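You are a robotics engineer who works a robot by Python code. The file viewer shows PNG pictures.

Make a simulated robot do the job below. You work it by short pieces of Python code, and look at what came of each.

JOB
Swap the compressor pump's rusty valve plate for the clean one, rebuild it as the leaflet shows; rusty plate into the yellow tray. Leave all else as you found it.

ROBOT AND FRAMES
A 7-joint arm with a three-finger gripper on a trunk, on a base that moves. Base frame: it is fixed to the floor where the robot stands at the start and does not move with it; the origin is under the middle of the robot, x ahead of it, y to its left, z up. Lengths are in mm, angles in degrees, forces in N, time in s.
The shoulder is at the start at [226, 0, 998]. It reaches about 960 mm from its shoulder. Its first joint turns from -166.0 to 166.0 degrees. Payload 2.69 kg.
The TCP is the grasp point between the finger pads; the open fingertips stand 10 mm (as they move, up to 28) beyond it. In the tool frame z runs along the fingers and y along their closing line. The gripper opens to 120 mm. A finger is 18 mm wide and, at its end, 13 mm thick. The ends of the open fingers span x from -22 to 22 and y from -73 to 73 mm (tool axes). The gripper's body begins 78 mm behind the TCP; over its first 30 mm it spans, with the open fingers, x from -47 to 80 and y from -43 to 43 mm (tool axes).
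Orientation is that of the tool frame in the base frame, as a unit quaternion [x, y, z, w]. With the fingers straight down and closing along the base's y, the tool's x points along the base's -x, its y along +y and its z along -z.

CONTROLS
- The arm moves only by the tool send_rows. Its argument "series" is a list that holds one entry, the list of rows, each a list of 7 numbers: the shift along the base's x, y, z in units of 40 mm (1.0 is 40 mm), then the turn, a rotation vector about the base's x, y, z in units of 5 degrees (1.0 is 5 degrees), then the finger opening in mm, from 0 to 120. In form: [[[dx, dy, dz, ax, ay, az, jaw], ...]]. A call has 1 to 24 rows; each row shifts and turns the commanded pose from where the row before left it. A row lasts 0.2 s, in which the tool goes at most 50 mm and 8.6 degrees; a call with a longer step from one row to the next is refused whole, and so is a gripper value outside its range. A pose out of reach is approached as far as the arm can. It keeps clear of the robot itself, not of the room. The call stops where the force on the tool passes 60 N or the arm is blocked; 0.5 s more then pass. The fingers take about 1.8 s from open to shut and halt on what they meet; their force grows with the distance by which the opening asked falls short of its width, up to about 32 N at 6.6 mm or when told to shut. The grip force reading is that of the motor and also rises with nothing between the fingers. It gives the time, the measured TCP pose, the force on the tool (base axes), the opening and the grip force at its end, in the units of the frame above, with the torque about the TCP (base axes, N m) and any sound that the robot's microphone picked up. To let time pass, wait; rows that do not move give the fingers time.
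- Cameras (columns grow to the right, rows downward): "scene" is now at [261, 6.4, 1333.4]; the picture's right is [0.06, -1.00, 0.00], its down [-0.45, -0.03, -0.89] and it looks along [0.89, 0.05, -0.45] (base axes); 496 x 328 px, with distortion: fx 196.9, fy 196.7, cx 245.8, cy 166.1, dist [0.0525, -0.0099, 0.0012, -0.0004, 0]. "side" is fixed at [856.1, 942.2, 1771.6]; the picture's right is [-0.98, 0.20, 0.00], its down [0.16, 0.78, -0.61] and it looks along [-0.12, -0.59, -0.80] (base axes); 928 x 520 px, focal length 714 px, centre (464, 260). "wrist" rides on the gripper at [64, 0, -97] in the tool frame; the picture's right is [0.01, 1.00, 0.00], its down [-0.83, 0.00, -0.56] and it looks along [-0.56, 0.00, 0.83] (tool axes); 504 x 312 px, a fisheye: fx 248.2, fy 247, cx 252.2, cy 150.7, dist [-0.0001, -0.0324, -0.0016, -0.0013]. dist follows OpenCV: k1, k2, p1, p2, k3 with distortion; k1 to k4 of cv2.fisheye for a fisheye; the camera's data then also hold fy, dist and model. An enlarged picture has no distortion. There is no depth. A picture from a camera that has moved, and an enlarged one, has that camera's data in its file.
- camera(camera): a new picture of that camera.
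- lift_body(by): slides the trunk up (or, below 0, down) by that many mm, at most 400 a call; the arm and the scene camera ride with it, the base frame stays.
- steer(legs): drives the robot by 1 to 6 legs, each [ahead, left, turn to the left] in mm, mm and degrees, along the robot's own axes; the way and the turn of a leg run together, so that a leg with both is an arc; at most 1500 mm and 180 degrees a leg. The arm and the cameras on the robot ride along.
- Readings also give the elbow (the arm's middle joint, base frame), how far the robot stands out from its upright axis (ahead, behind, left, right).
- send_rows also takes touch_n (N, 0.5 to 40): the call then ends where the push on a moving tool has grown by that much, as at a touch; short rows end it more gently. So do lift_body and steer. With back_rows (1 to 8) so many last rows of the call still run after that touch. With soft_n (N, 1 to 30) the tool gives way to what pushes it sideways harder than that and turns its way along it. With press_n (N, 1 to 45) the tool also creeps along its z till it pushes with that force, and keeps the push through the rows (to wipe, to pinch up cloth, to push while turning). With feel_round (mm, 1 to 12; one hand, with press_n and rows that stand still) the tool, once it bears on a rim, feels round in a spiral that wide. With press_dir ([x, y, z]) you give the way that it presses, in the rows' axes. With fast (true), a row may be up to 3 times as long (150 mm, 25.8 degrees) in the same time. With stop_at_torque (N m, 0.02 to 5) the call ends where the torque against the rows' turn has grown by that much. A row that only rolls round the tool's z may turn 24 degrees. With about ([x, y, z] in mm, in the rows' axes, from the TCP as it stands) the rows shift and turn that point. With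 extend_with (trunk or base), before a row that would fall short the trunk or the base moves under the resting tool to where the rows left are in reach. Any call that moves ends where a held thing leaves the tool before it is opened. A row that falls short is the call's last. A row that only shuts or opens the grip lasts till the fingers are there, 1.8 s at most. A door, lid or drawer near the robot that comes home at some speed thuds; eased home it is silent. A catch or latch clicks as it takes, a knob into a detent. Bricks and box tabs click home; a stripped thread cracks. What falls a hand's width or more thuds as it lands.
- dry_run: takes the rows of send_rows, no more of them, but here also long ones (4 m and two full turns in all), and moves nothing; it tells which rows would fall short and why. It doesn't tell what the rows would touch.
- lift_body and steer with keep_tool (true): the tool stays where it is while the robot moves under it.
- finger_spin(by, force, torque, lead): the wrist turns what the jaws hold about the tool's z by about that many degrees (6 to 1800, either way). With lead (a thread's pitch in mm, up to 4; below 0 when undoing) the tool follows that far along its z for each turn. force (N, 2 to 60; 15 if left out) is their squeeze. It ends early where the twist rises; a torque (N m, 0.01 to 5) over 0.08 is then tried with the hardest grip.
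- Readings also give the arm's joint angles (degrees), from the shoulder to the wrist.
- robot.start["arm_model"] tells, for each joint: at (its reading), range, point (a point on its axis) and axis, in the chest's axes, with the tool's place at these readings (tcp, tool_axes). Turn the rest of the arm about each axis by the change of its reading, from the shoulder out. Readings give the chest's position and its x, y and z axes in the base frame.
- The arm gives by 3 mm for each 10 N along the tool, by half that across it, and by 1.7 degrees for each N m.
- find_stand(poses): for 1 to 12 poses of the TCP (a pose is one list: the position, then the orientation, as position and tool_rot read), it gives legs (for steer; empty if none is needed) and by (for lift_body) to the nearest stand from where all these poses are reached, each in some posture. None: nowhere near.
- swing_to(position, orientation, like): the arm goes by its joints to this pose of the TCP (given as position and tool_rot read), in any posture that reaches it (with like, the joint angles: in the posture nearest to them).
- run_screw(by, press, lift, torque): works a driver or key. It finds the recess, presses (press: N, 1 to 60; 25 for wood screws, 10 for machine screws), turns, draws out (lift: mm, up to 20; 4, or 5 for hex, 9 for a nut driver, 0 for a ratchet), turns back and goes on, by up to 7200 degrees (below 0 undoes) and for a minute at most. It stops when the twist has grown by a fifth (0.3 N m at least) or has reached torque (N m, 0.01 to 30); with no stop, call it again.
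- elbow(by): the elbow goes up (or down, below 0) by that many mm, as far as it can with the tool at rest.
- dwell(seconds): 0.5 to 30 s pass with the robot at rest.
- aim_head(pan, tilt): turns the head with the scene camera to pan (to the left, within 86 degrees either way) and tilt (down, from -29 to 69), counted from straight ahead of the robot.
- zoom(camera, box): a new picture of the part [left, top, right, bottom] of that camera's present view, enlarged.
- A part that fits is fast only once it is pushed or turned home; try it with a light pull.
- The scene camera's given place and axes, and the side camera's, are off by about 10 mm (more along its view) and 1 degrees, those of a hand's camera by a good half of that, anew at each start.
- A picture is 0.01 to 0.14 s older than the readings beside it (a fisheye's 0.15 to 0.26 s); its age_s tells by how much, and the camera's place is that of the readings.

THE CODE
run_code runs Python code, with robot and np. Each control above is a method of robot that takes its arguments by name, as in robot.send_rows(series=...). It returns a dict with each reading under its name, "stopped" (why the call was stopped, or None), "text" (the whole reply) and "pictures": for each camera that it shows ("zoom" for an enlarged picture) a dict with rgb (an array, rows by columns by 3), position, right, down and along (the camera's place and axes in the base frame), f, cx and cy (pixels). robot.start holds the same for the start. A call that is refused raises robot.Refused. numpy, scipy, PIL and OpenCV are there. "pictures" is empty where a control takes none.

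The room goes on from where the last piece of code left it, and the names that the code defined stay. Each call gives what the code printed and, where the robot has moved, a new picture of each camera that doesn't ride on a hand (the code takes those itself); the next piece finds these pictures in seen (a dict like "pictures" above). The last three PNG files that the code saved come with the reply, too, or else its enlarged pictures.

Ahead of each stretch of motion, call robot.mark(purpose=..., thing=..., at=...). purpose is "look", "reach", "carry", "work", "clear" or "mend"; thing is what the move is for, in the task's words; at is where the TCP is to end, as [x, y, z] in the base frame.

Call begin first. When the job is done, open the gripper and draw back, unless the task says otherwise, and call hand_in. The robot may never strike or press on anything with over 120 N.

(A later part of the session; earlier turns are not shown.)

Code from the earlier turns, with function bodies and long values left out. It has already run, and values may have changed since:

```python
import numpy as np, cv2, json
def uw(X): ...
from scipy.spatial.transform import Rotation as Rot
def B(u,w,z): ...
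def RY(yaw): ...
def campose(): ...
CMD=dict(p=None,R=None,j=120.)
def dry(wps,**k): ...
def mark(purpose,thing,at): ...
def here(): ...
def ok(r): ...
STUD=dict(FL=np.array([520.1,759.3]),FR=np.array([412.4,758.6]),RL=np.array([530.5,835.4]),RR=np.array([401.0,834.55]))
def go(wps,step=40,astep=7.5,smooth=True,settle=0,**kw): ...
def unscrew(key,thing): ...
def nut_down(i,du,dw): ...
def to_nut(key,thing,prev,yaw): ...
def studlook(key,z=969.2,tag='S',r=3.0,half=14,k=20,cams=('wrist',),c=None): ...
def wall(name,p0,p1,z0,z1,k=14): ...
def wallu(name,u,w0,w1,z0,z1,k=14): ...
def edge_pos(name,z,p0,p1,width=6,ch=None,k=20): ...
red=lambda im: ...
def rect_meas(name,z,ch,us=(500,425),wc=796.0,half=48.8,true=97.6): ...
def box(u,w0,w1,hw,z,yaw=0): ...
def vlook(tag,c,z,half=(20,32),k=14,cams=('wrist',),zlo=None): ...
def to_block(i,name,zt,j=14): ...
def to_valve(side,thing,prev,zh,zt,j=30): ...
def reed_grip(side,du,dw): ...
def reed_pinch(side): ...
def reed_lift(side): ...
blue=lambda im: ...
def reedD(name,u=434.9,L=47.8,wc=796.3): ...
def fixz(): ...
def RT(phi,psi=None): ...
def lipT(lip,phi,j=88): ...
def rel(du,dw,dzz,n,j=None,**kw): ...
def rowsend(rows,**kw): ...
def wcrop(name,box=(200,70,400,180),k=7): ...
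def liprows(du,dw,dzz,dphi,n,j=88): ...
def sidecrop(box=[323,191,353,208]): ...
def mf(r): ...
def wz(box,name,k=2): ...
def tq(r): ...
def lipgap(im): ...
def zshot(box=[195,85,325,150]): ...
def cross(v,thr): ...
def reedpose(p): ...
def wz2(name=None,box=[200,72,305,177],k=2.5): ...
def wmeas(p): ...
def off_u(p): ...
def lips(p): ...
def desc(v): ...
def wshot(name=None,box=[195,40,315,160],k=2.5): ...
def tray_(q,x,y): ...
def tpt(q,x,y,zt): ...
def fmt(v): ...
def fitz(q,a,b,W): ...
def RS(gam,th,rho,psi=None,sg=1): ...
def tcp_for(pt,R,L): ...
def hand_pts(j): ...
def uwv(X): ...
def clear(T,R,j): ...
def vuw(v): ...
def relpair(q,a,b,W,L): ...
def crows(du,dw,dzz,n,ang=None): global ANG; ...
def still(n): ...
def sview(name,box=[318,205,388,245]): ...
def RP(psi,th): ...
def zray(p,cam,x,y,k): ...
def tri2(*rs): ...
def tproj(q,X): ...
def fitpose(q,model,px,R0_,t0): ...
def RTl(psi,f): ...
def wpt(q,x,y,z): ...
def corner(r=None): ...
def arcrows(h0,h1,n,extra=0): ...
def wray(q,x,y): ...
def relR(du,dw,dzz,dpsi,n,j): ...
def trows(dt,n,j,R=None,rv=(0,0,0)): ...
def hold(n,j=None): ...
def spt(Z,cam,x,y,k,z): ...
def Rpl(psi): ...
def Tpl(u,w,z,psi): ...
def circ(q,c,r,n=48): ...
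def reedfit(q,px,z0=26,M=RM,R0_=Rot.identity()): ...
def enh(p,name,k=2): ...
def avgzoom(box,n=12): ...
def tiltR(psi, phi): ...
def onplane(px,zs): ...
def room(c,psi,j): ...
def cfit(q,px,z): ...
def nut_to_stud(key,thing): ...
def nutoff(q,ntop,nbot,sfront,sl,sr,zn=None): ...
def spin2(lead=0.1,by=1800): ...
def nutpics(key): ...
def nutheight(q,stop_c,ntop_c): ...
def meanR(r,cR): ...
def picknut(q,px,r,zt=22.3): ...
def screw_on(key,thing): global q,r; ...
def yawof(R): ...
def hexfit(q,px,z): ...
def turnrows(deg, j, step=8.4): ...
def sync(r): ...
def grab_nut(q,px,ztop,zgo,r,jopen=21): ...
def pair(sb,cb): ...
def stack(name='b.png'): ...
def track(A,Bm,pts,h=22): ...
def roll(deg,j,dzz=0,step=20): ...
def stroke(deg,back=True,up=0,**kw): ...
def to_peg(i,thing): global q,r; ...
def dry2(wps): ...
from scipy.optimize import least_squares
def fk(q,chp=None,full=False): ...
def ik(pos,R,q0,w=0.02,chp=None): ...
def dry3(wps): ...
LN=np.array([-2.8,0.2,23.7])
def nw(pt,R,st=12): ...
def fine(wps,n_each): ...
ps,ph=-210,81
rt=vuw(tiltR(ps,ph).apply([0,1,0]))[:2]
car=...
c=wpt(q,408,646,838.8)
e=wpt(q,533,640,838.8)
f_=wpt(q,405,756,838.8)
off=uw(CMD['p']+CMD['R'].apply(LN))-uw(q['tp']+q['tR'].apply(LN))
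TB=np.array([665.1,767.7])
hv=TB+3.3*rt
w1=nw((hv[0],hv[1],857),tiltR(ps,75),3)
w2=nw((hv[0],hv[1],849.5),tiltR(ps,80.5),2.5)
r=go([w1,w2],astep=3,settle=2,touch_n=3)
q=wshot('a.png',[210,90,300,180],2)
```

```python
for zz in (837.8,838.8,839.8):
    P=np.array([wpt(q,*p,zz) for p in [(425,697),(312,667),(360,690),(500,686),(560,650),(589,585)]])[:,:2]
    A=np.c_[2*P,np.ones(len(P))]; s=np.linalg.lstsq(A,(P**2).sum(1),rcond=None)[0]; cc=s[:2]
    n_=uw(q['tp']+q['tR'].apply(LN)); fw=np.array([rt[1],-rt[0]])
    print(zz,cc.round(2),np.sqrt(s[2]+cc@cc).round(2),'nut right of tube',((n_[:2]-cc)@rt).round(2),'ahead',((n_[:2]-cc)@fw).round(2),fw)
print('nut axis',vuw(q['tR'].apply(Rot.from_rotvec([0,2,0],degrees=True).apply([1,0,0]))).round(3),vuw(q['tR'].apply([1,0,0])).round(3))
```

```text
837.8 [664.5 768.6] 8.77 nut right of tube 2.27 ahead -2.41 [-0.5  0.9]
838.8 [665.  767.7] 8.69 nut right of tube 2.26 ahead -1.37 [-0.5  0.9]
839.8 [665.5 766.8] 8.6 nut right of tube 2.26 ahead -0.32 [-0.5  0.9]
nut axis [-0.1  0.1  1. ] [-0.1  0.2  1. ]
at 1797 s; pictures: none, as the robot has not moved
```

```python
d=1.5*fw
rows=rel(d[0],d[1],-2,2,0)+rel(0,0,-4.5,6,0); rows=[[float(x) for x in w] for w in rows]
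print(robot.dry_run(series=[rows])['text'])
r=rowsend(rows,touch_n=2); r=rowsend(hold(2,0)); print(mf(r))
q=wshot('a.png',[210,90,300,180],2); print('nut by camera',uw(q['tp']+q['tR'].apply(LN)).round(2))
```

```text
every row is in reach
t 1798.2 [674.3 747.9 854.8] F(u,w,z) [0.4 0.1 0.1] T [0.02, -0.03, -0.01] g 15.0 29.8 stopped in row 5: the force on the tool changed by as much as was asked; the commanded pose now lies on the row's line, as far along as the tool got
t 1798.6 [674.3 747.9 854.8] F(u,w,z) [-0.3 -0.5  0.1] T [0.0, -0.01, -0.01] g 15.0 28.8 None
[0.4 0.  0.3]
nut by camera [662.3 767.5 846.7]
at 1799 s; pictures: scene, side, a.png
```

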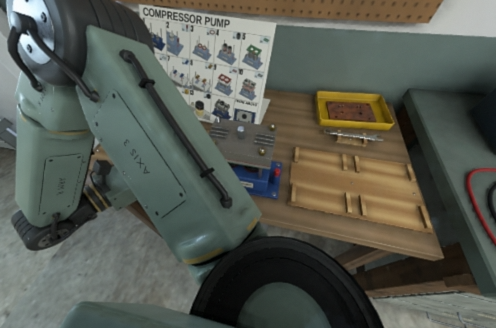

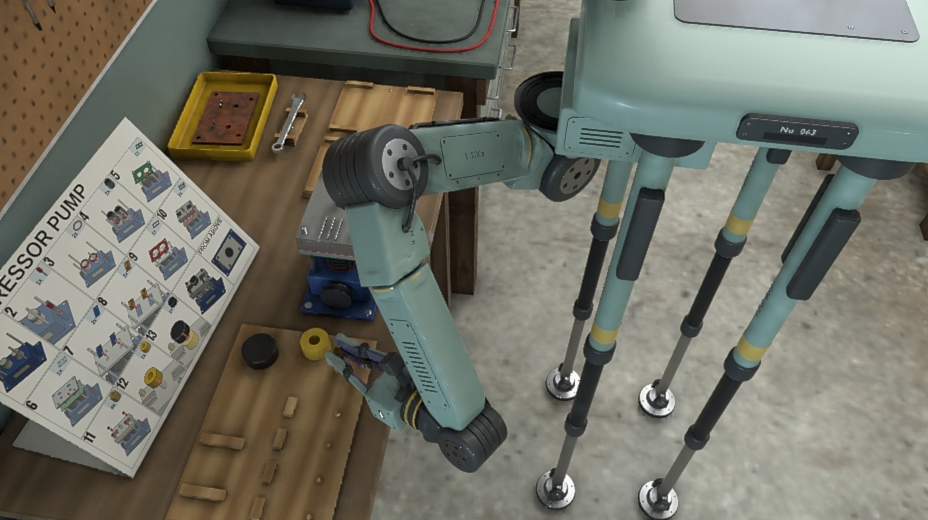

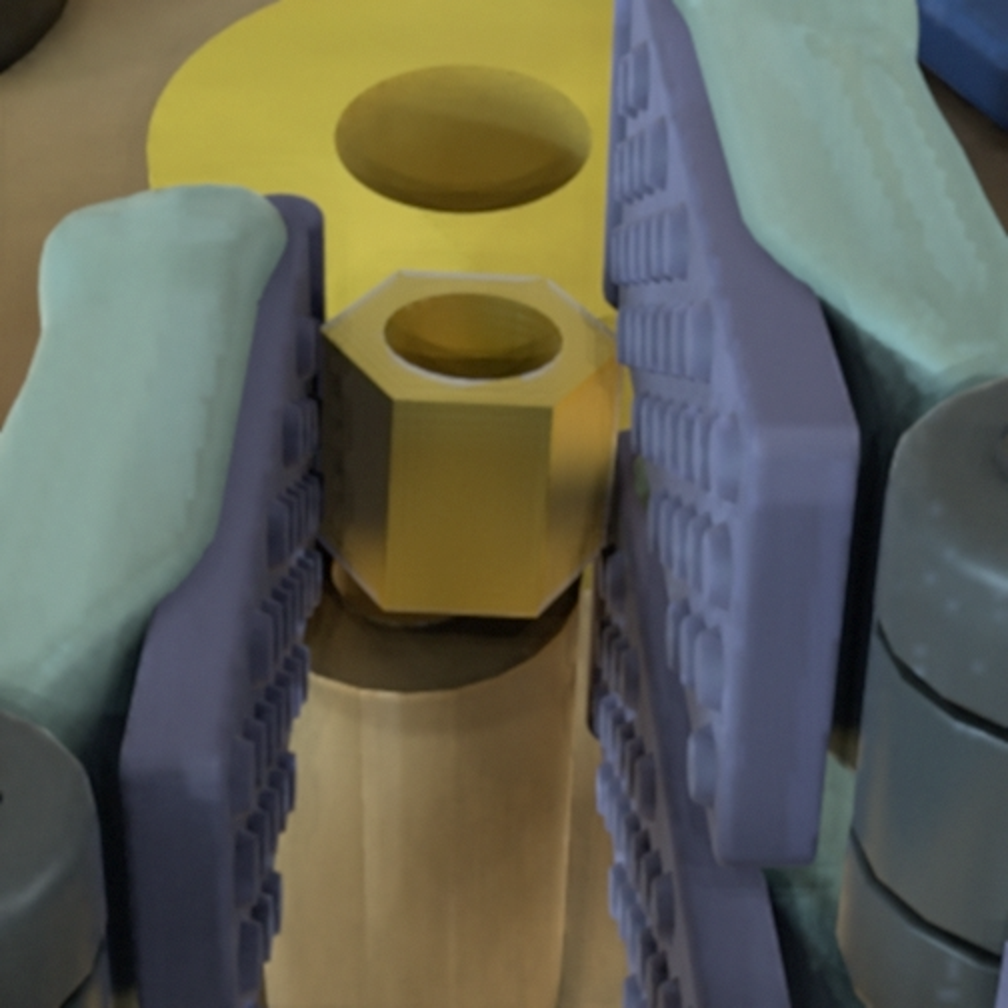

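```python
def tubefit(q,px,zz=838.8):
    P=np.array([wpt(q,*p,zz) for p in px])[:,:2]
    cc=least_squares(lambda c:np.linalg.norm(P-c,axis=1)-8.85,TB).x; n_=uw(q['tp']+q['tR'].apply(LN))
    print(cc.round(2),'nut right of tube',((n_[:2]-cc)@rt).round(2),'ahead',((n_[:2]-cc)@fw).round(2))
tubefit(q,[(410,692),(312,672),(360,688),(490,680),(545,648),(580,590)])
d=-0.5*rt
r=rowsend([[float(x) for x in w] for w in rel(d[0],d[1],-0.9,2,0)+hold(3,0)]); print(mf(r))
q=wshot('a.png',[210,90,300,180],2); print('nut by camera',uw(q['tp']+q['tR'].apply(LN)).round(2))
```

```text
[665.3 768.4] nut right of tube 2.98 ahead 0.75
t 1799.7 [674.3 747.9 854.8] F(u,w,z) [-0.4  0.3  1.1] T [0.0, -0.02, 0.01] g 15.0 29.1 None
[ 0.  -0.1  0.1]
nut by camera [662.3 767.5 846.7]
at 1800 s; pictures: scene, side, a.png
```

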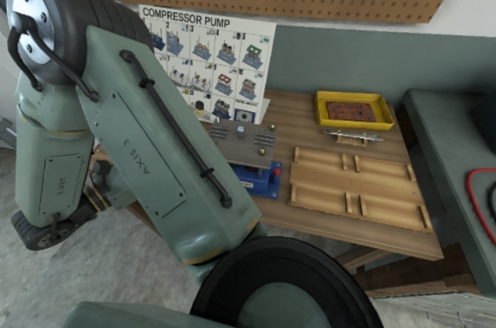

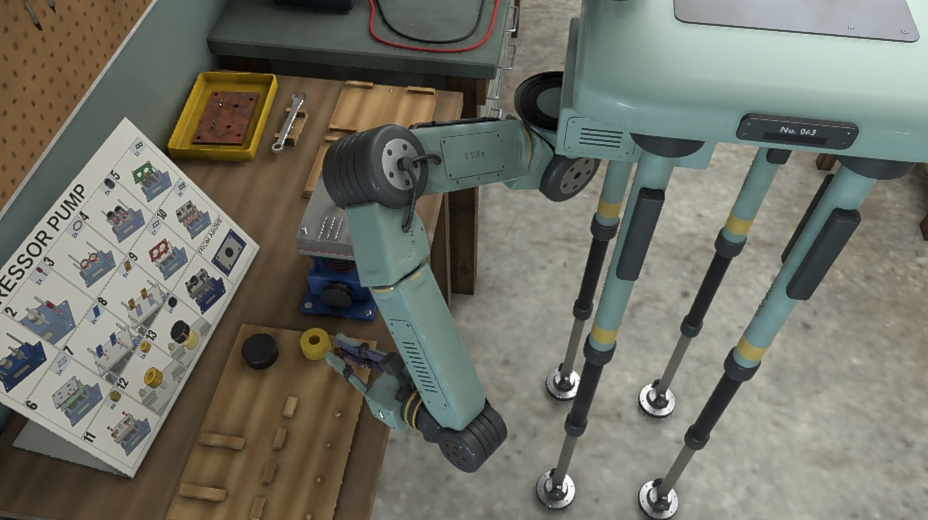

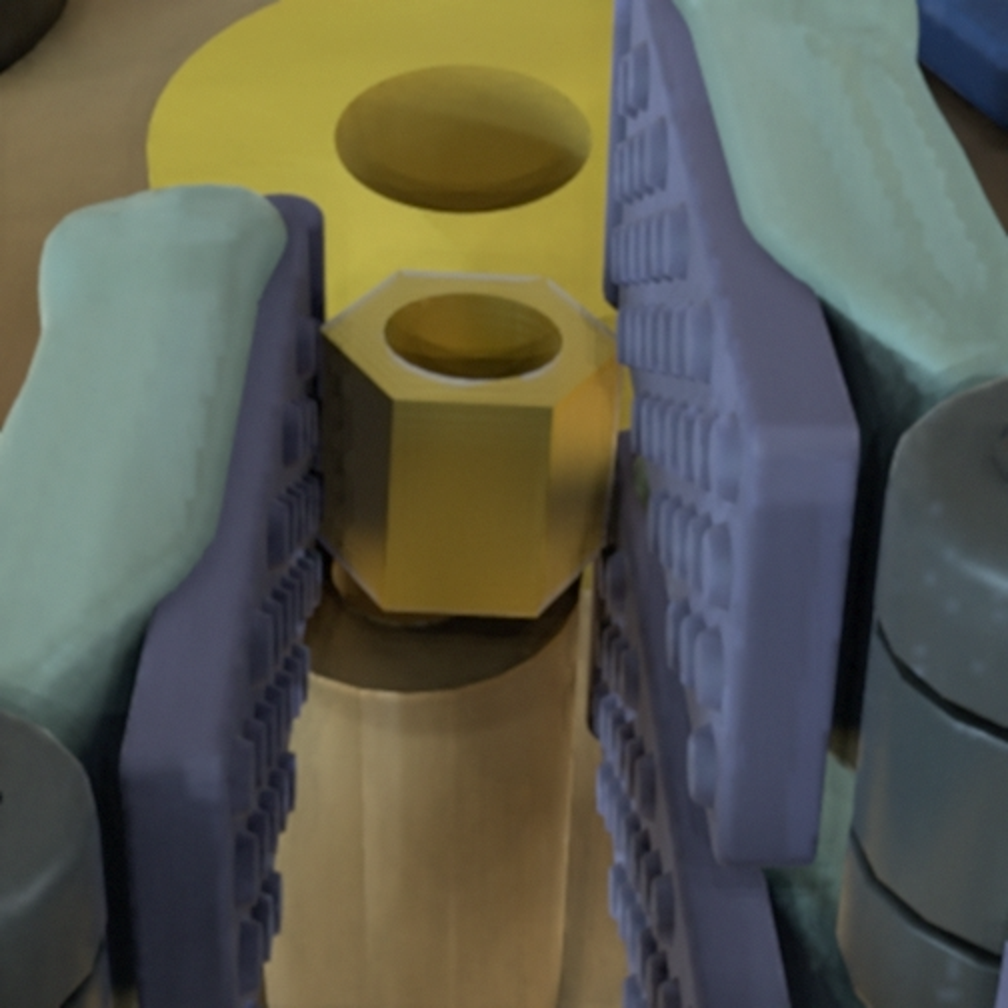

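```python
d=-0.2*rt-0.4*fw
r=rowsend([[float(x) for x in w] for w in rel(d[0],d[1],-1.3,2,0)+hold(3,0)]); print(mf(r))
q=wshot('a.png',[210,90,300,180],2); print('nut by camera',uw(q['tp']+q['tR'].apply(LN)).round(2))
```

```text
t 1800.8 [675.6 748.  854.4] F(u,w,z) [-0.3  0.2  5.3] T [-0.05, -0.09, -0.02] g 15.0 29.1 None
[-0.8  0.3  5.3]
nut by camera [663.2 768.2 847. ]
at 1801 s; pictures: scene, side, a.png
```

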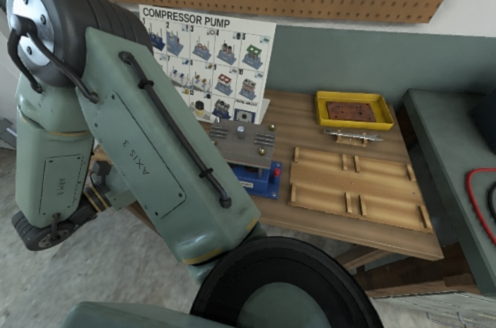

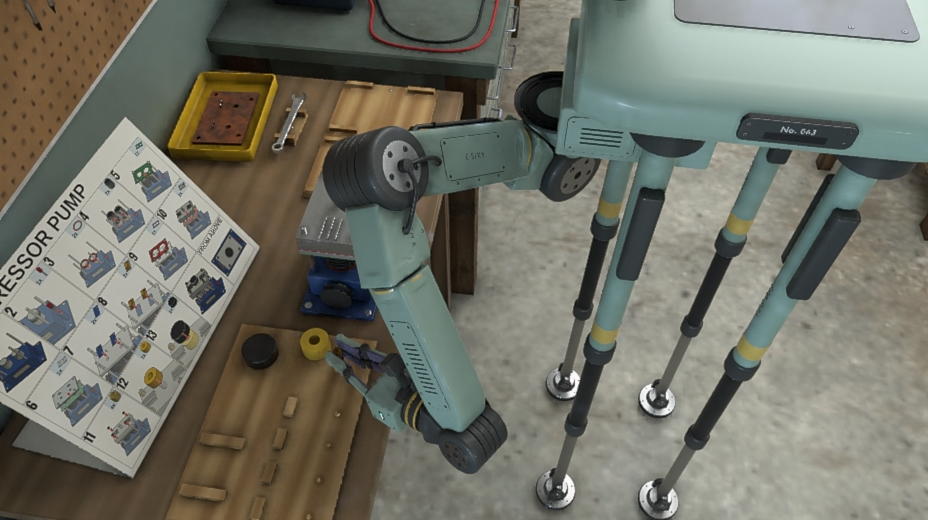

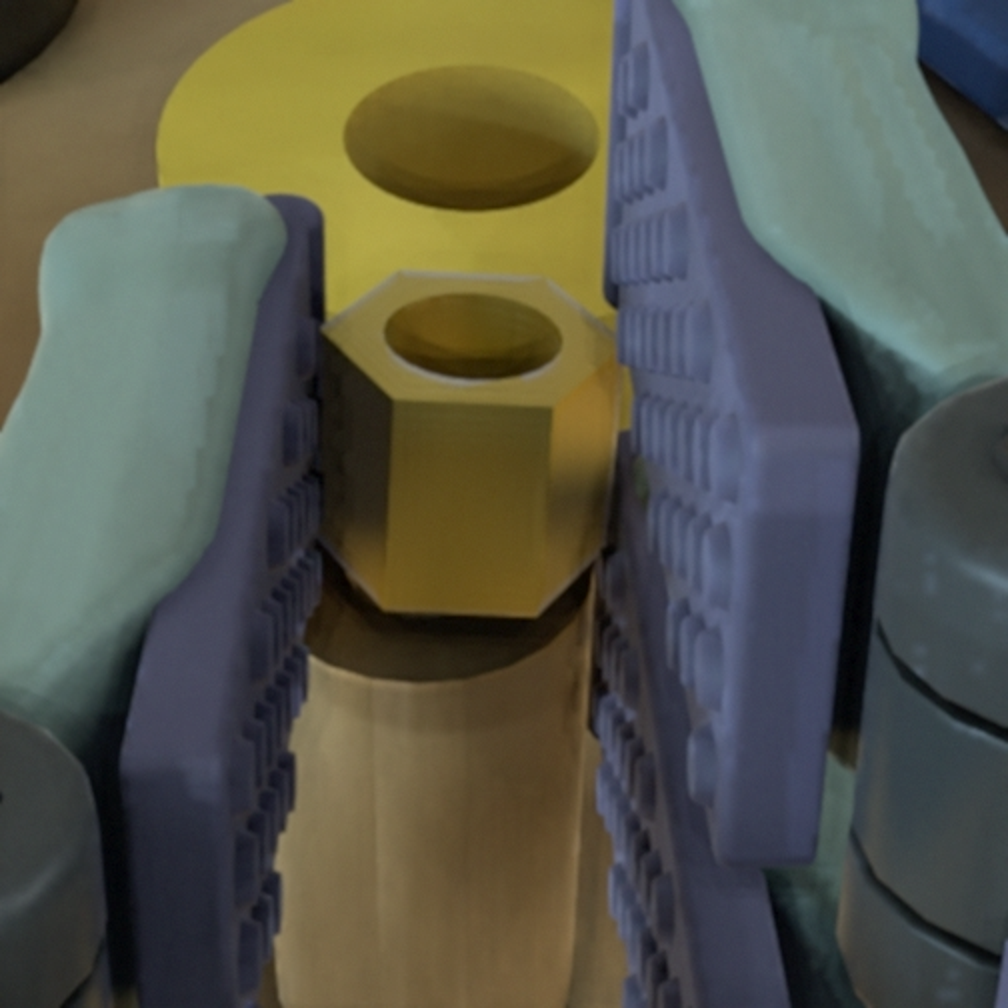

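```python
r=rowsend([[float(x) for x in w] for w in rel(0,0,0.7,1,12.5)+hold(1,12.5)+hold(1,17)+hold(1,24)+hold(3,24)]); print(mf(r))
q=wshot('a.png',[210,90,300,180],2)
```

```text
t 1803.0 [675.2 748.7 854.5] F(u,w,z) [-1.1 -1.1  2.9] T [-0.02, -0.08, -0.01] g 23.5 0.2 None
[-1.2 -0.5  2.6]
at 1803 s; pictures: scene, side, a.png
```

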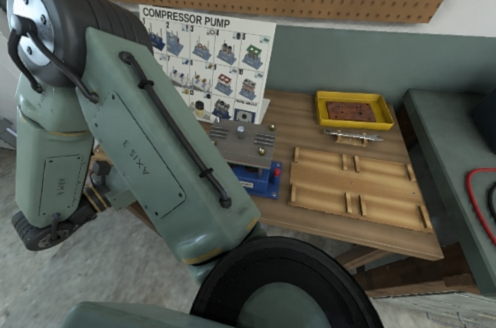

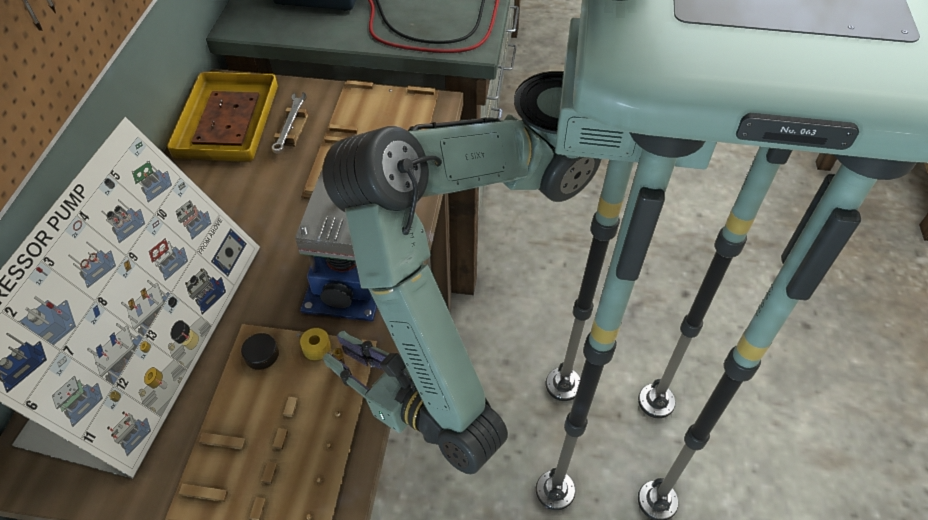

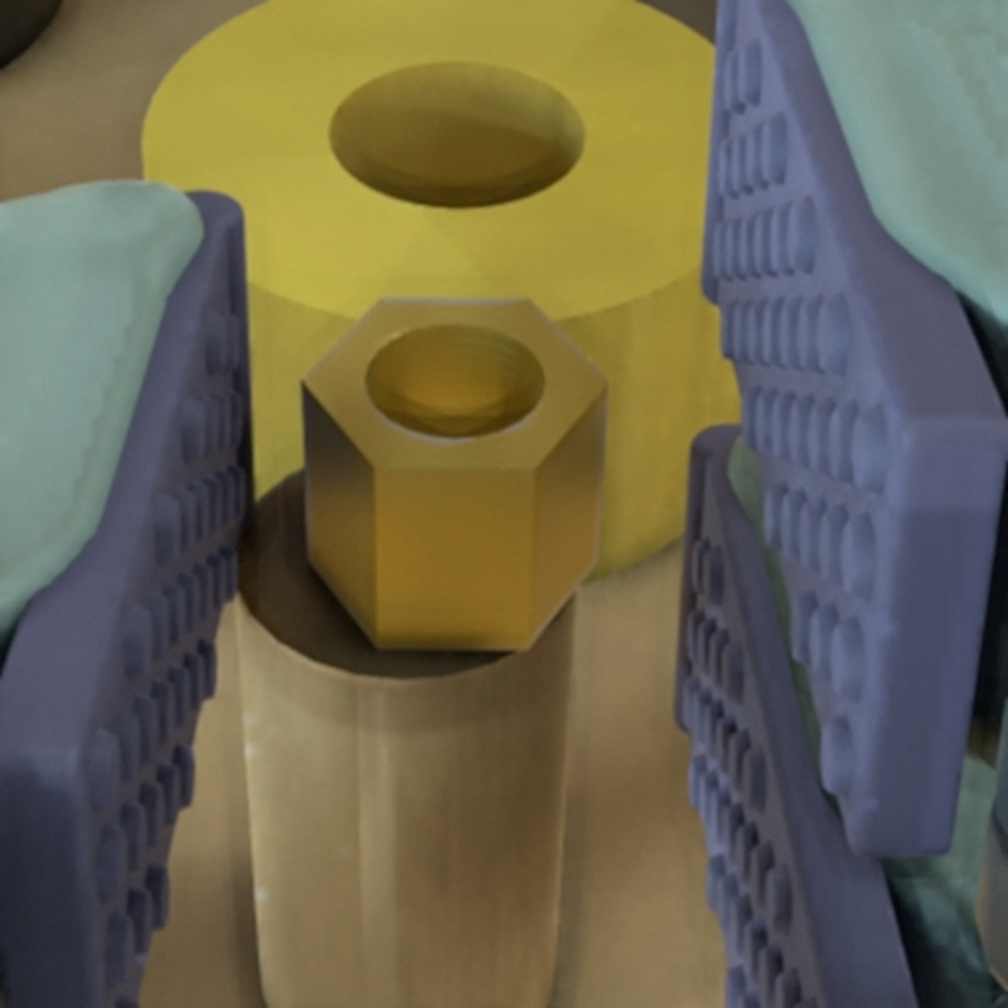

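```python
NP=np.mean([wpt(q,*p,850.8) for p in [(383,299),(529,300),(607,385),(533,469),(374,467),(303,385)]],axis=0); print('nut',NP.round(2))
sync(r); CMD['j']=24
c0=uw(CMD['p']+CMD['R'].apply(LN)); print(c0.round(1))
def nwj(pt,R,j,st=12): return (tcp_for(pt,R,LN),R,j,st)
wps=[nwj((c0[0],c0[1],856),tiltR(ps,74),34,5),nwj((c0[0],c0[1],867),tiltR(ps,63),34,8),nwj((c0[0]+4,c0[1]-2,882),tiltR(ps+4,36),34,12),((666,764,912),tiltR(-185,6),30,20)]
dry(wps,astep=6)
wp2=[((665,766,912),-100,24,20),((NP[0],NP[1]-1,905),-15,22,20),((NP[0],NP[1]-1,892),0,22,8)]
print(dry3(fine([(tuple(here()),CMD['R'])]+[(w[0],w[1] if isinstance(w[1],Rot) else RY(w[1])) for w in wps+wp2],[2,2,4,4,3,3,1])))
```

```text
nut [662.1 768.5 850.8]
[662.8 767.6 847.5]
19 every row is in reach
every row is in reach
at 1803 s; pictures: scene, side
```

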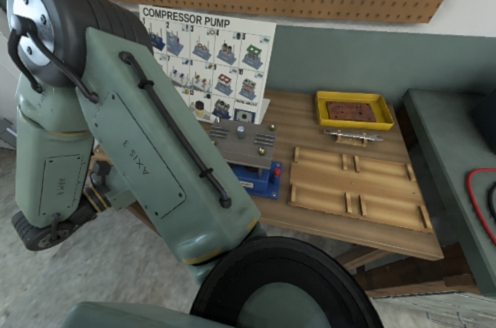

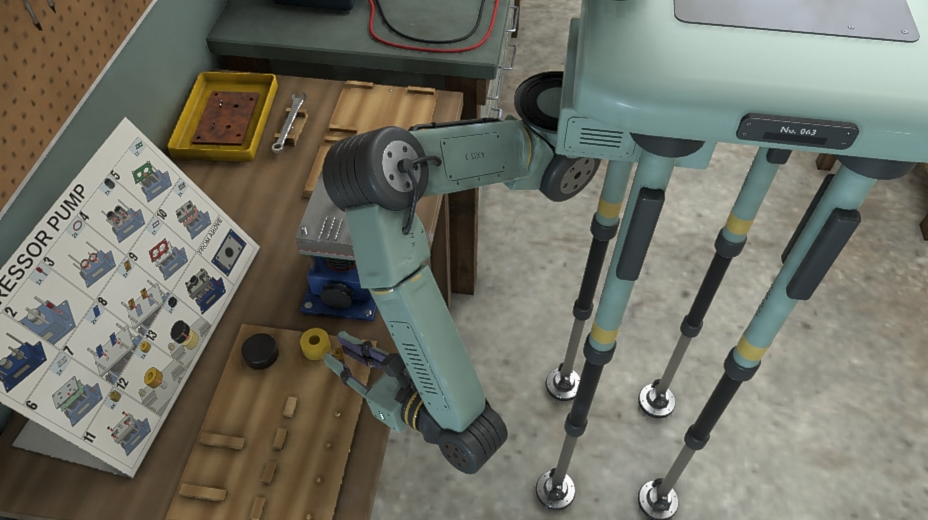

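```python
mark('reach','nut 4 standing on the tube',(NP[0],NP[1],873))
r=ok(go(wps,astep=6)); r=ok(go(wp2,astep=8,settle=3)); print(r['joint angles'])
q=wshot('a.png',[205,40,305,140],2); print(uw(q['tp']))
```

```text
t1807.1 read [666.8, 762.6, 910.9] F [0.8, -0.2, 0.5] T [-0.03, 0.0, -0.02] g 29.7 0.0 J [12, 106, -76, 120, -75, 96, 114]
    est [665.83, 763.55, 911.25] rot [0.29, -9.11, 174.74] resid [-0.4, -0.9, -1.5] [0.12, 0.32, -0.1]
t1812.3 read [661.6, 766.9, 898.2] F [0.1, 0.3, 0.6] T [0.06, 0.01, -0.01] g 21.7 0.0 J [13, 100, -76, 117, -74, 98, -66]
    est [662.03, 767.25, 898.51] rot [-0.03, -0.09, -7.48] resid [-0.2, -0.7, 0.0] [-0.2, -0.39, 0.12]
t1813.4 read [663.4, 767.5, 892.4] F [0.3, 0.3, -0.3] T [0.02, 0.02, 0.0] g 21.7 0.0 J [13, 99, -76, 118, -75, 98, -73]
    mean force: [0.39, 0.0, -0.14]
    est [662.32, 767.21, 892.11] rot [-0.07, -0.12, -0.02] resid [0.8, -0.1, 0.3] [-0.12, -0.28, -0.26]
[12.7, 99.4, -76.0, 117.6, -75.1, 98.2, -73.4]
[662.3 766.7 892.2]
at 1813 s; pictures: scene, side, a.png
```

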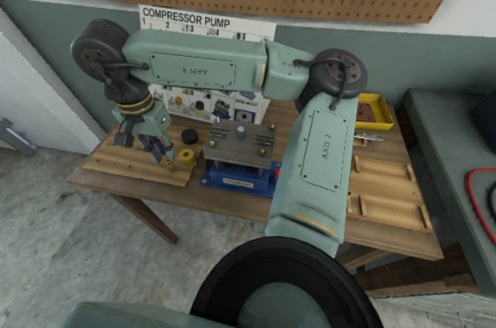

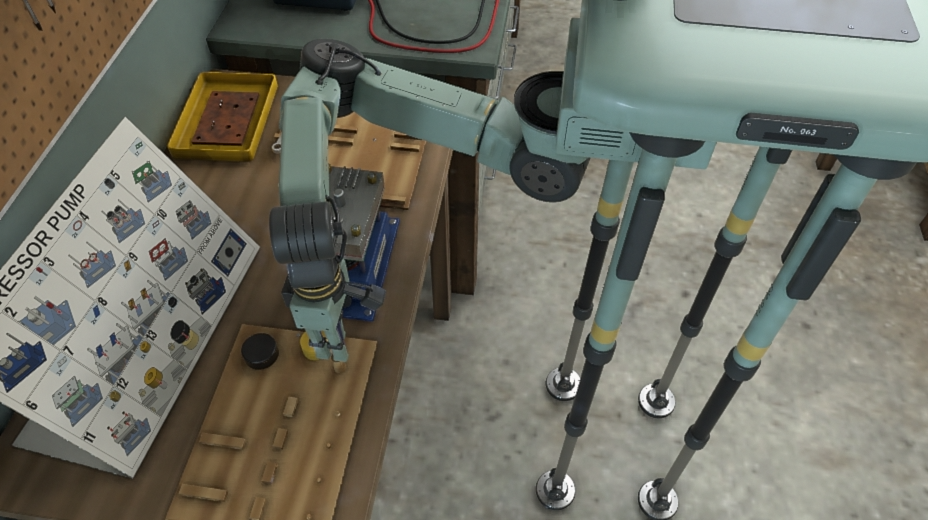

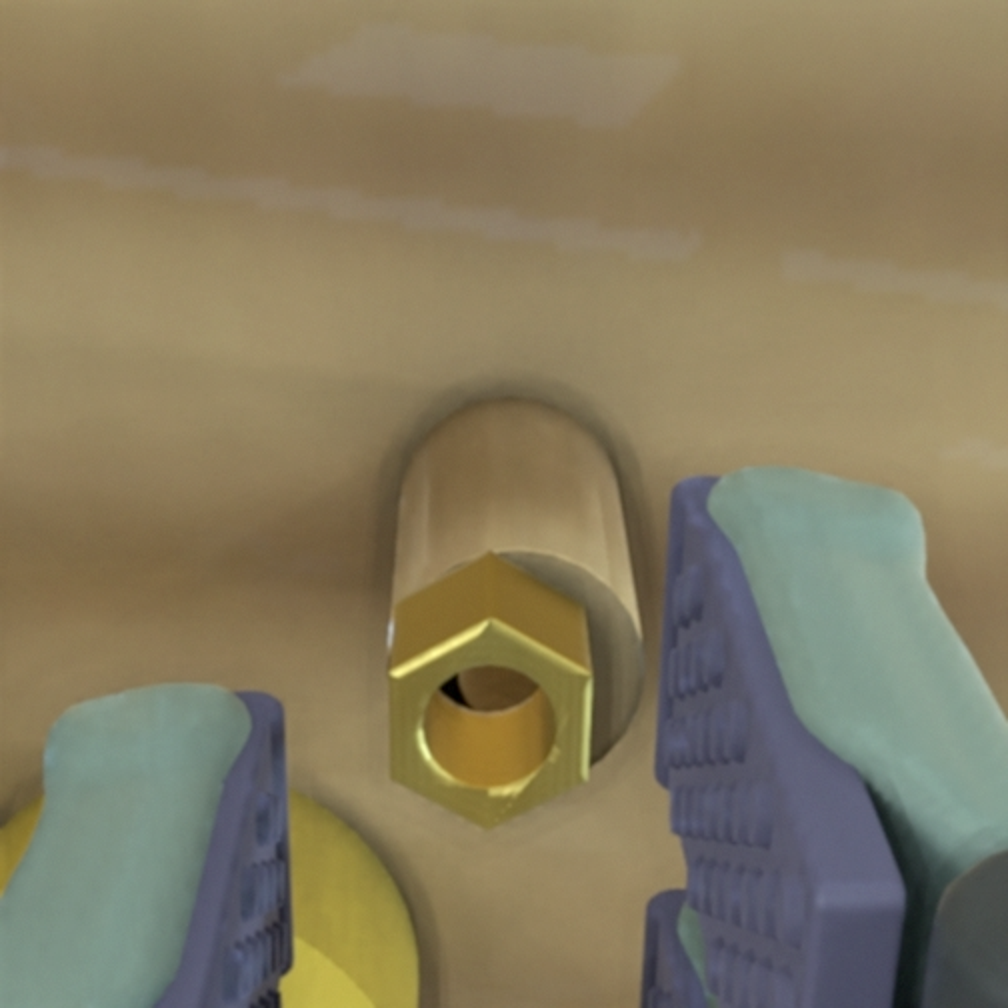

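```python
px=[(490,619),(591,674),(589,779),(487,829),(390,778),(389,672)]
zs=[fitz(q,px[i],px[i+3],15.0) for i in range(3)]; print(np.round(zs,1))
zT=(uw(q['tp'])[2]+uw(r['position'])[2])/2; print(zT-850.8)
rows,psi1=grab_nut(q,px,850.8,850.8+18.8,r,jopen=22)
r=rowsend(rows,touch_n=3)
if not r['stopped']:
    r=rowsend(hold(3,0))
    mark('carry','nut 4 to the rear-left stud',(*STUD['RL'],989))
    r=rowsend(rel(0,0,3,1,0)+rel(0,0,12,2,0)+hold(2,0))
q=wshot('a.png',[215,60,295,140],2)
```

```text
[43.2 42.1 40.7]
41.48730340072029
nut [ 0.5  1.4 41.5] 0.1 psi -0.3
t 1814.8 [664.6 767.1 869.1] F(u,w,z) [ 0.3 -0.6 -0.2] T [0.01, 0.02, 0.01] g 21.7 0.1 None
t 1816.0 [664.5 767.1 869.1] F(u,w,z) [ 0.4  0.2 -0.6] T [0.03, 0.01, 0.01] g 13.3 32.0 None
t 1817.0 [663.7 765.8 882.9] F(u,w,z) [-0.6  1.  -0.2] T [0.0, 0.04, 0.02] g 13.3 32.0 None
at 1817 s; pictures: scene, side, a.png
```

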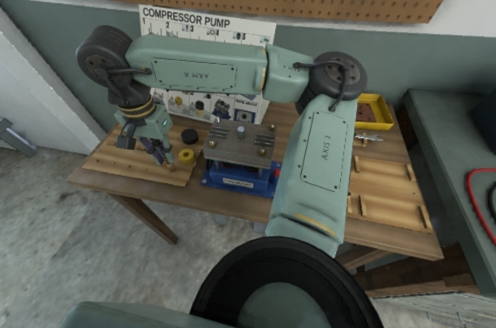

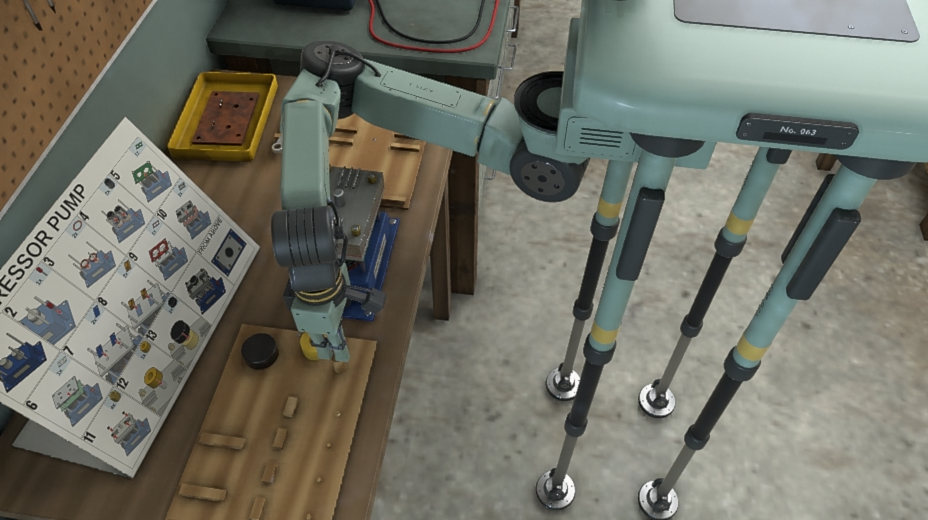

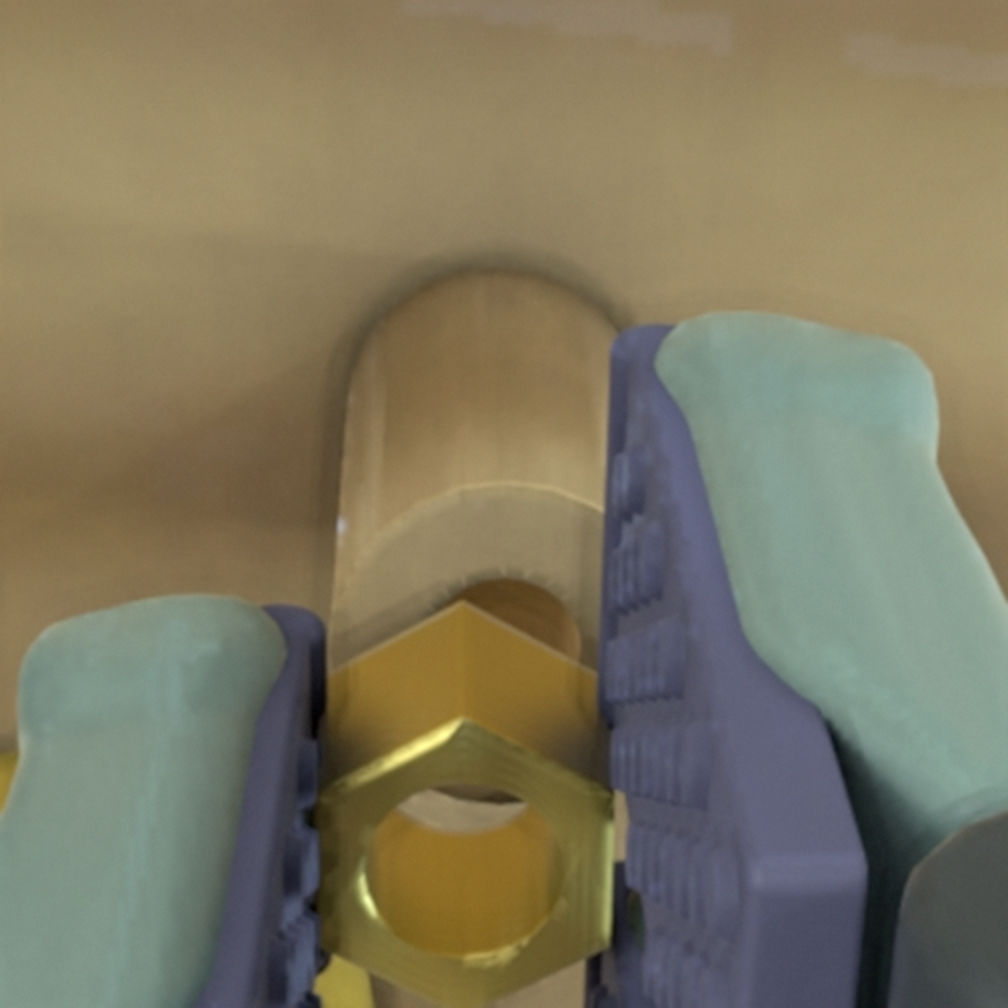

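```python
CMD['j']=0; CMD['p']=(CMD['p']+campose()[0])/2; h=here(); s=STUD['RL']
wps=[((655,772,915),0,0,14),((625,800,990),0,0,20),((590,822,1015),0,0,20),((s[0]+8,s[1],1016),0,0,18),((s[0],s[1],1011),0,0,9),((s[0],s[1],1003.5),0,0,5)]
r=go(wps,settle=3); print(r['stopped'],r['grip_width'])
q=wshot('a.png',[215,60,295,140],2); print(uw(q['tp']))
```

```text
t1821.7 read [530.6, 835.4, 1003.5] F [-0.5, -0.2, -0.2] T [0.0, 0.0, 0.01] g 13.3 32.4 J [34, 107, -64, 113, -63, 106, -95]
    mean force: [0.02, -0.09, -0.08]
    est [530.28, 835.62, 1003.68] rot [-0.04, -0.05, 0.17] resid [-0.3, 0.3, 0.3] [-0.07, -0.1, 0.33]
None 13.3
[ 529.7  836.1 1004. ]
at 1822 s; pictures: scene, side, a.png
```

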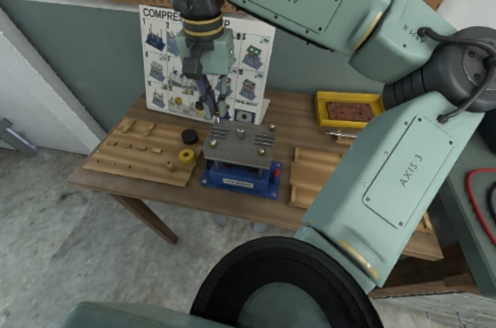

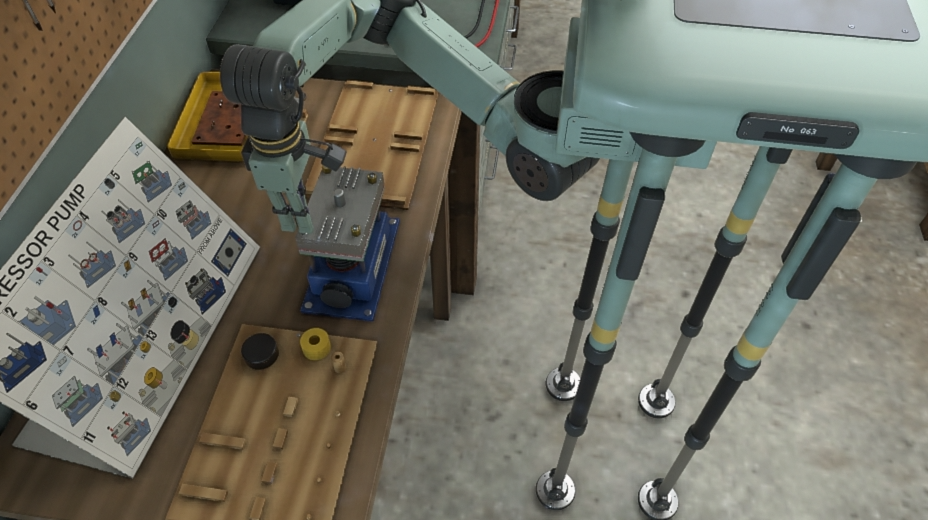

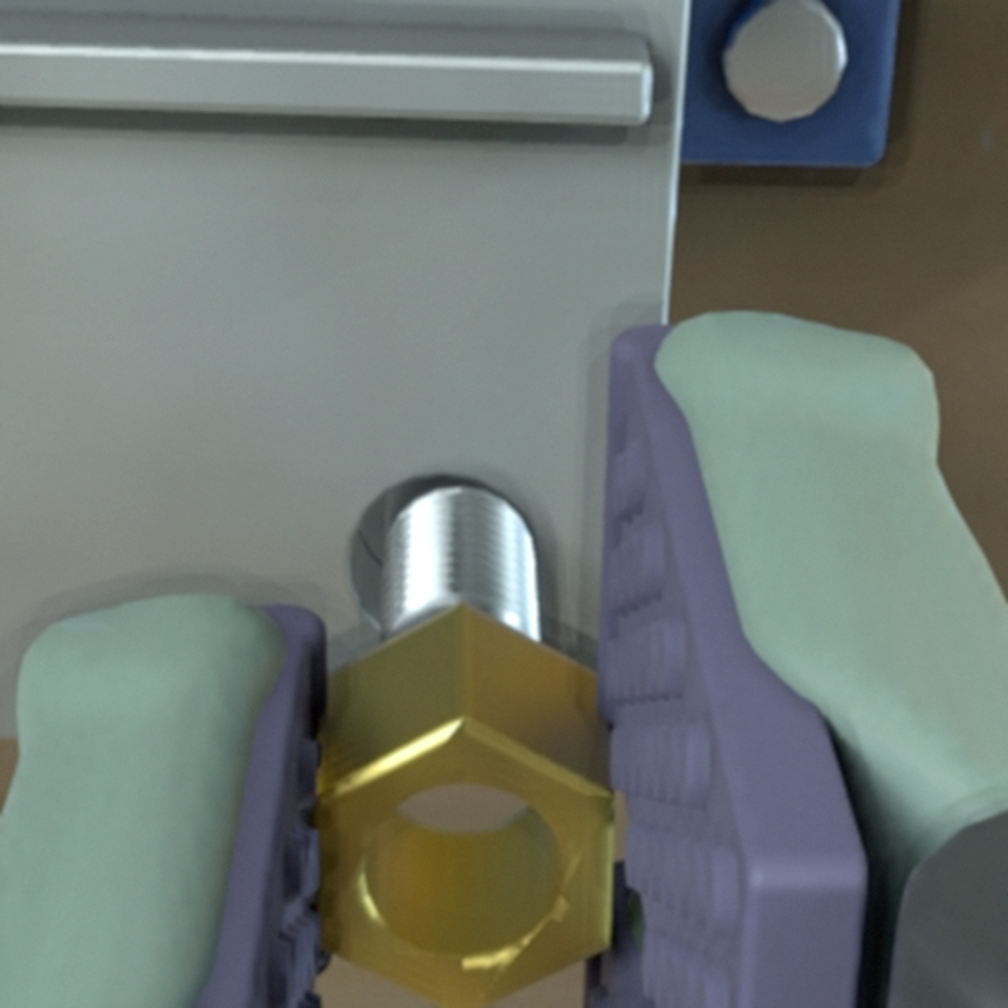

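```python
o=nutoff(q,(463,719),(463,604),(462,487),(383,585),(540,585),18.5)
print('expected from kinematics',CMD['R'].inv().apply(B(*s,953.3)-(np.array(r['position'])+q['tp'])/2).round(2))
```

```text
nut edge [ 7.6 -0.1 18.5] [ 7.6  0.  30.4] nut [0.1 0. ] stud [1.2 0.1] dia 8.21 off [1.1 0.1]
expected from kinematics [ 0.4  0.4 50.5]
at 1822 s; pictures: none, as the robot has not moved
```

```python
rows=trows([0.9,0.1,1.5],1,0)+trows([0,0,15],8,0)
r=rowsend([[float(x) for x in w] for w in rows],touch_n=3); r=rowsend(hold(2,0)); print(mf(r))
q=nutpics('RL')
```

```text
t 1824.4 [530.4 836.2 989.3] F(u,w,z) [-0.2  0.6 -0.2] T [0.0, 0.0, -0.02] g 13.3 31.7 stopped in row 9: the force on the tool changed by as much as was asked; the commanded pose now lies on the row's line, as far along as the tool got
t 1824.9 [530.4 836.2 989.3] F(u,w,z) [-0.1  0.  -0.6] T [0.0, -0.02, 0.02] g 13.3 31.9 None
[ 0.   0.3 -0.1]
at 1825 s; pictures: scene, side, a.png, c.png
```

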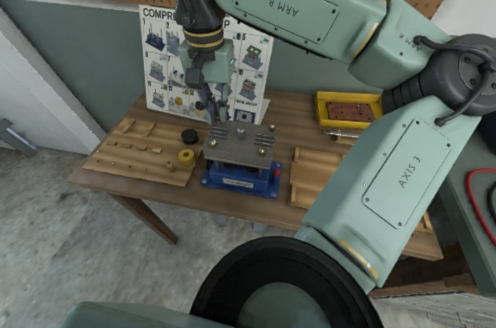

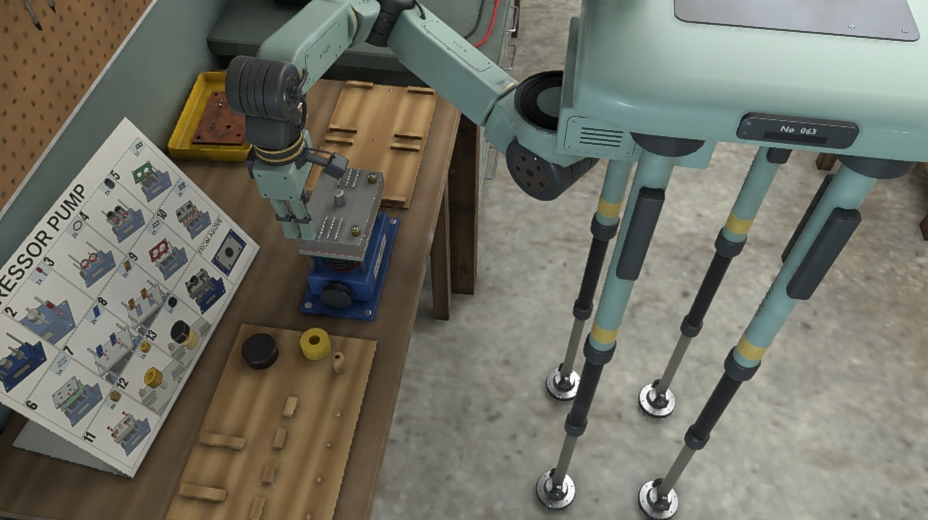

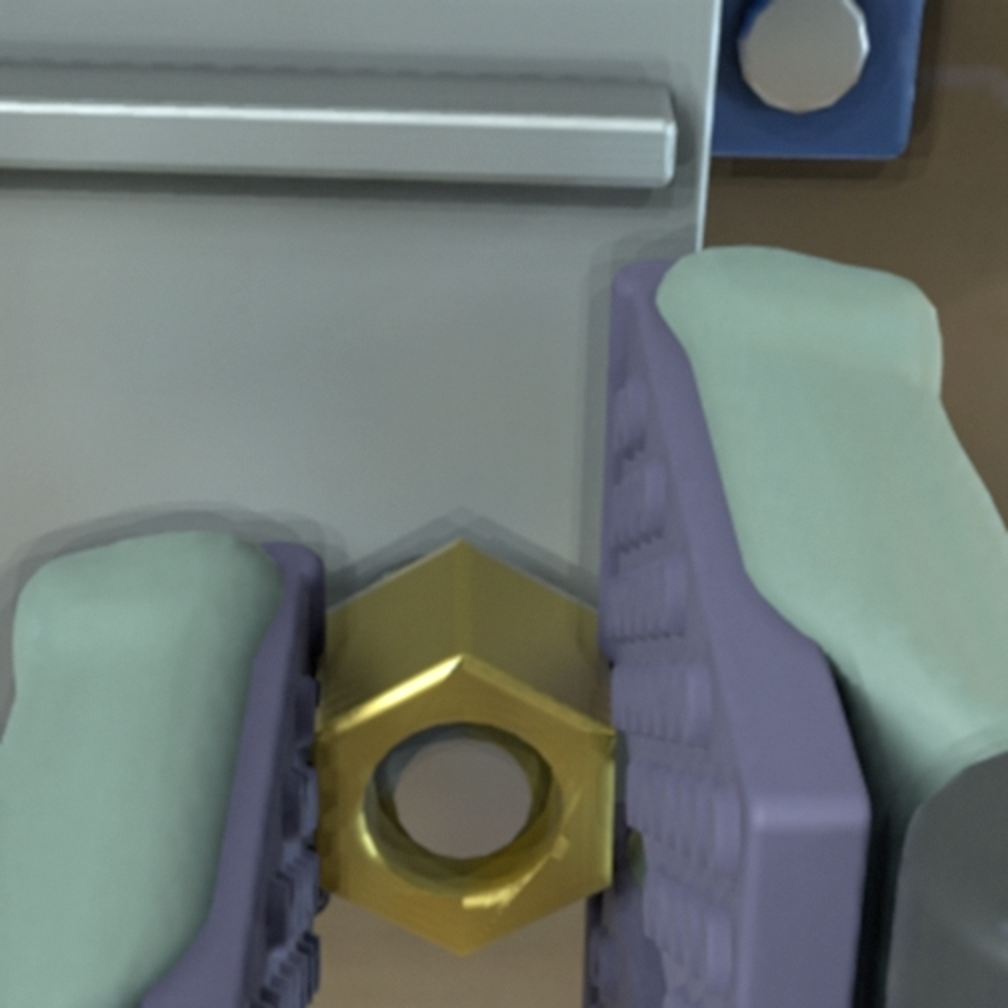

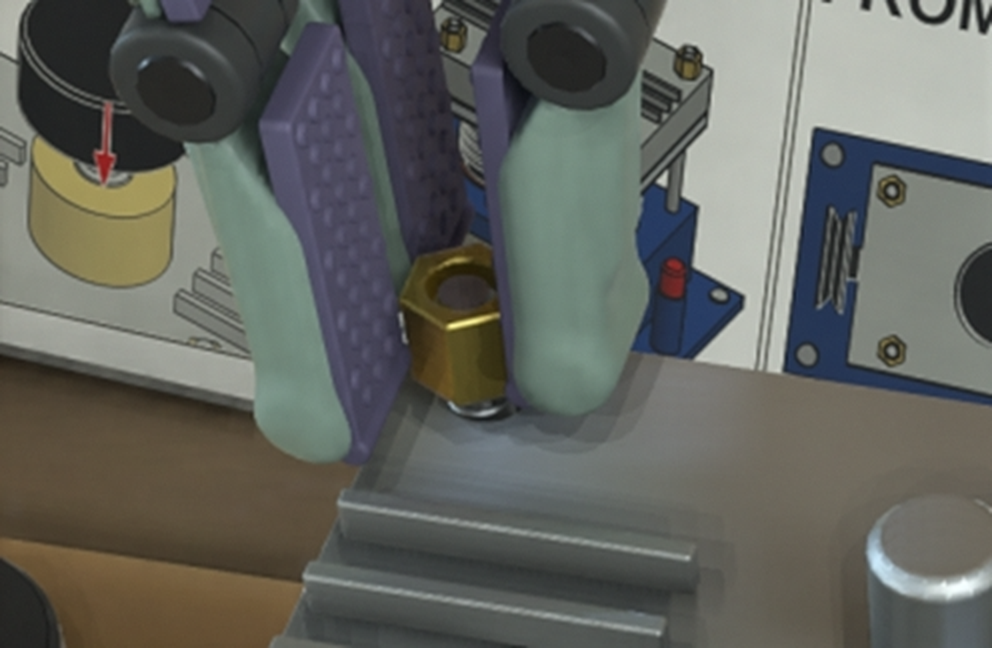

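```python
mark('work','nut 4 on the rear-left stud',(*s,991))
r=rowsend([[float(x) for x in w] for w in hold(1,22)+rel(0,0,3.4,1,22)+hold(1,0)+rel(0,0,-0.6,1,0)])
r=stroke(240,stop_at_torque=0.15)
if not r['stopped']: r=stroke(240,stop_at_torque=0.15)
r=rowsend(hold(2,22)); q=nutpics('RL')
```

```text
t 1826.6 [529.9 836.1 991.5] F(u,w,z) [0.  1.3 3.4] T [-0.08, 0.04, -0.03] g 13.3 31.3 None
t 1829.7 [532.3 833.3 990.9] F(u,w,z) [ 1.1 -3.   2.2] T [0.05, -0.01, -0.03] g 13.3 32.1 None
t 1833.5 [530.8 834.8 990.8] F(u,w,z) [-0.7  0.  -0.3] T [0.03, 0.01, 0.01] g 22.4 0.0 None
t 1837.2 [531.2 835.  989.3] F(u,w,z) [-0.3  1.8 -0.4] T [0.0, -0.03, 0.0] g 11.4 32.4 None
t 1840.7 [531.4 835.2 992.9] F(u,w,z) [-0.2  1.3 -0.3] T [0.02, 0.0, 0.01] g 22.1 0.0 None
t 1841.2 [531.6 835.4 992.7] F(u,w,z) [ 0.7  0.3 -0.4] T [0.02, -0.02, 0.02] g 22.1 0.1 None
at 1841 s; pictures: scene, side, a.png, c.png
```

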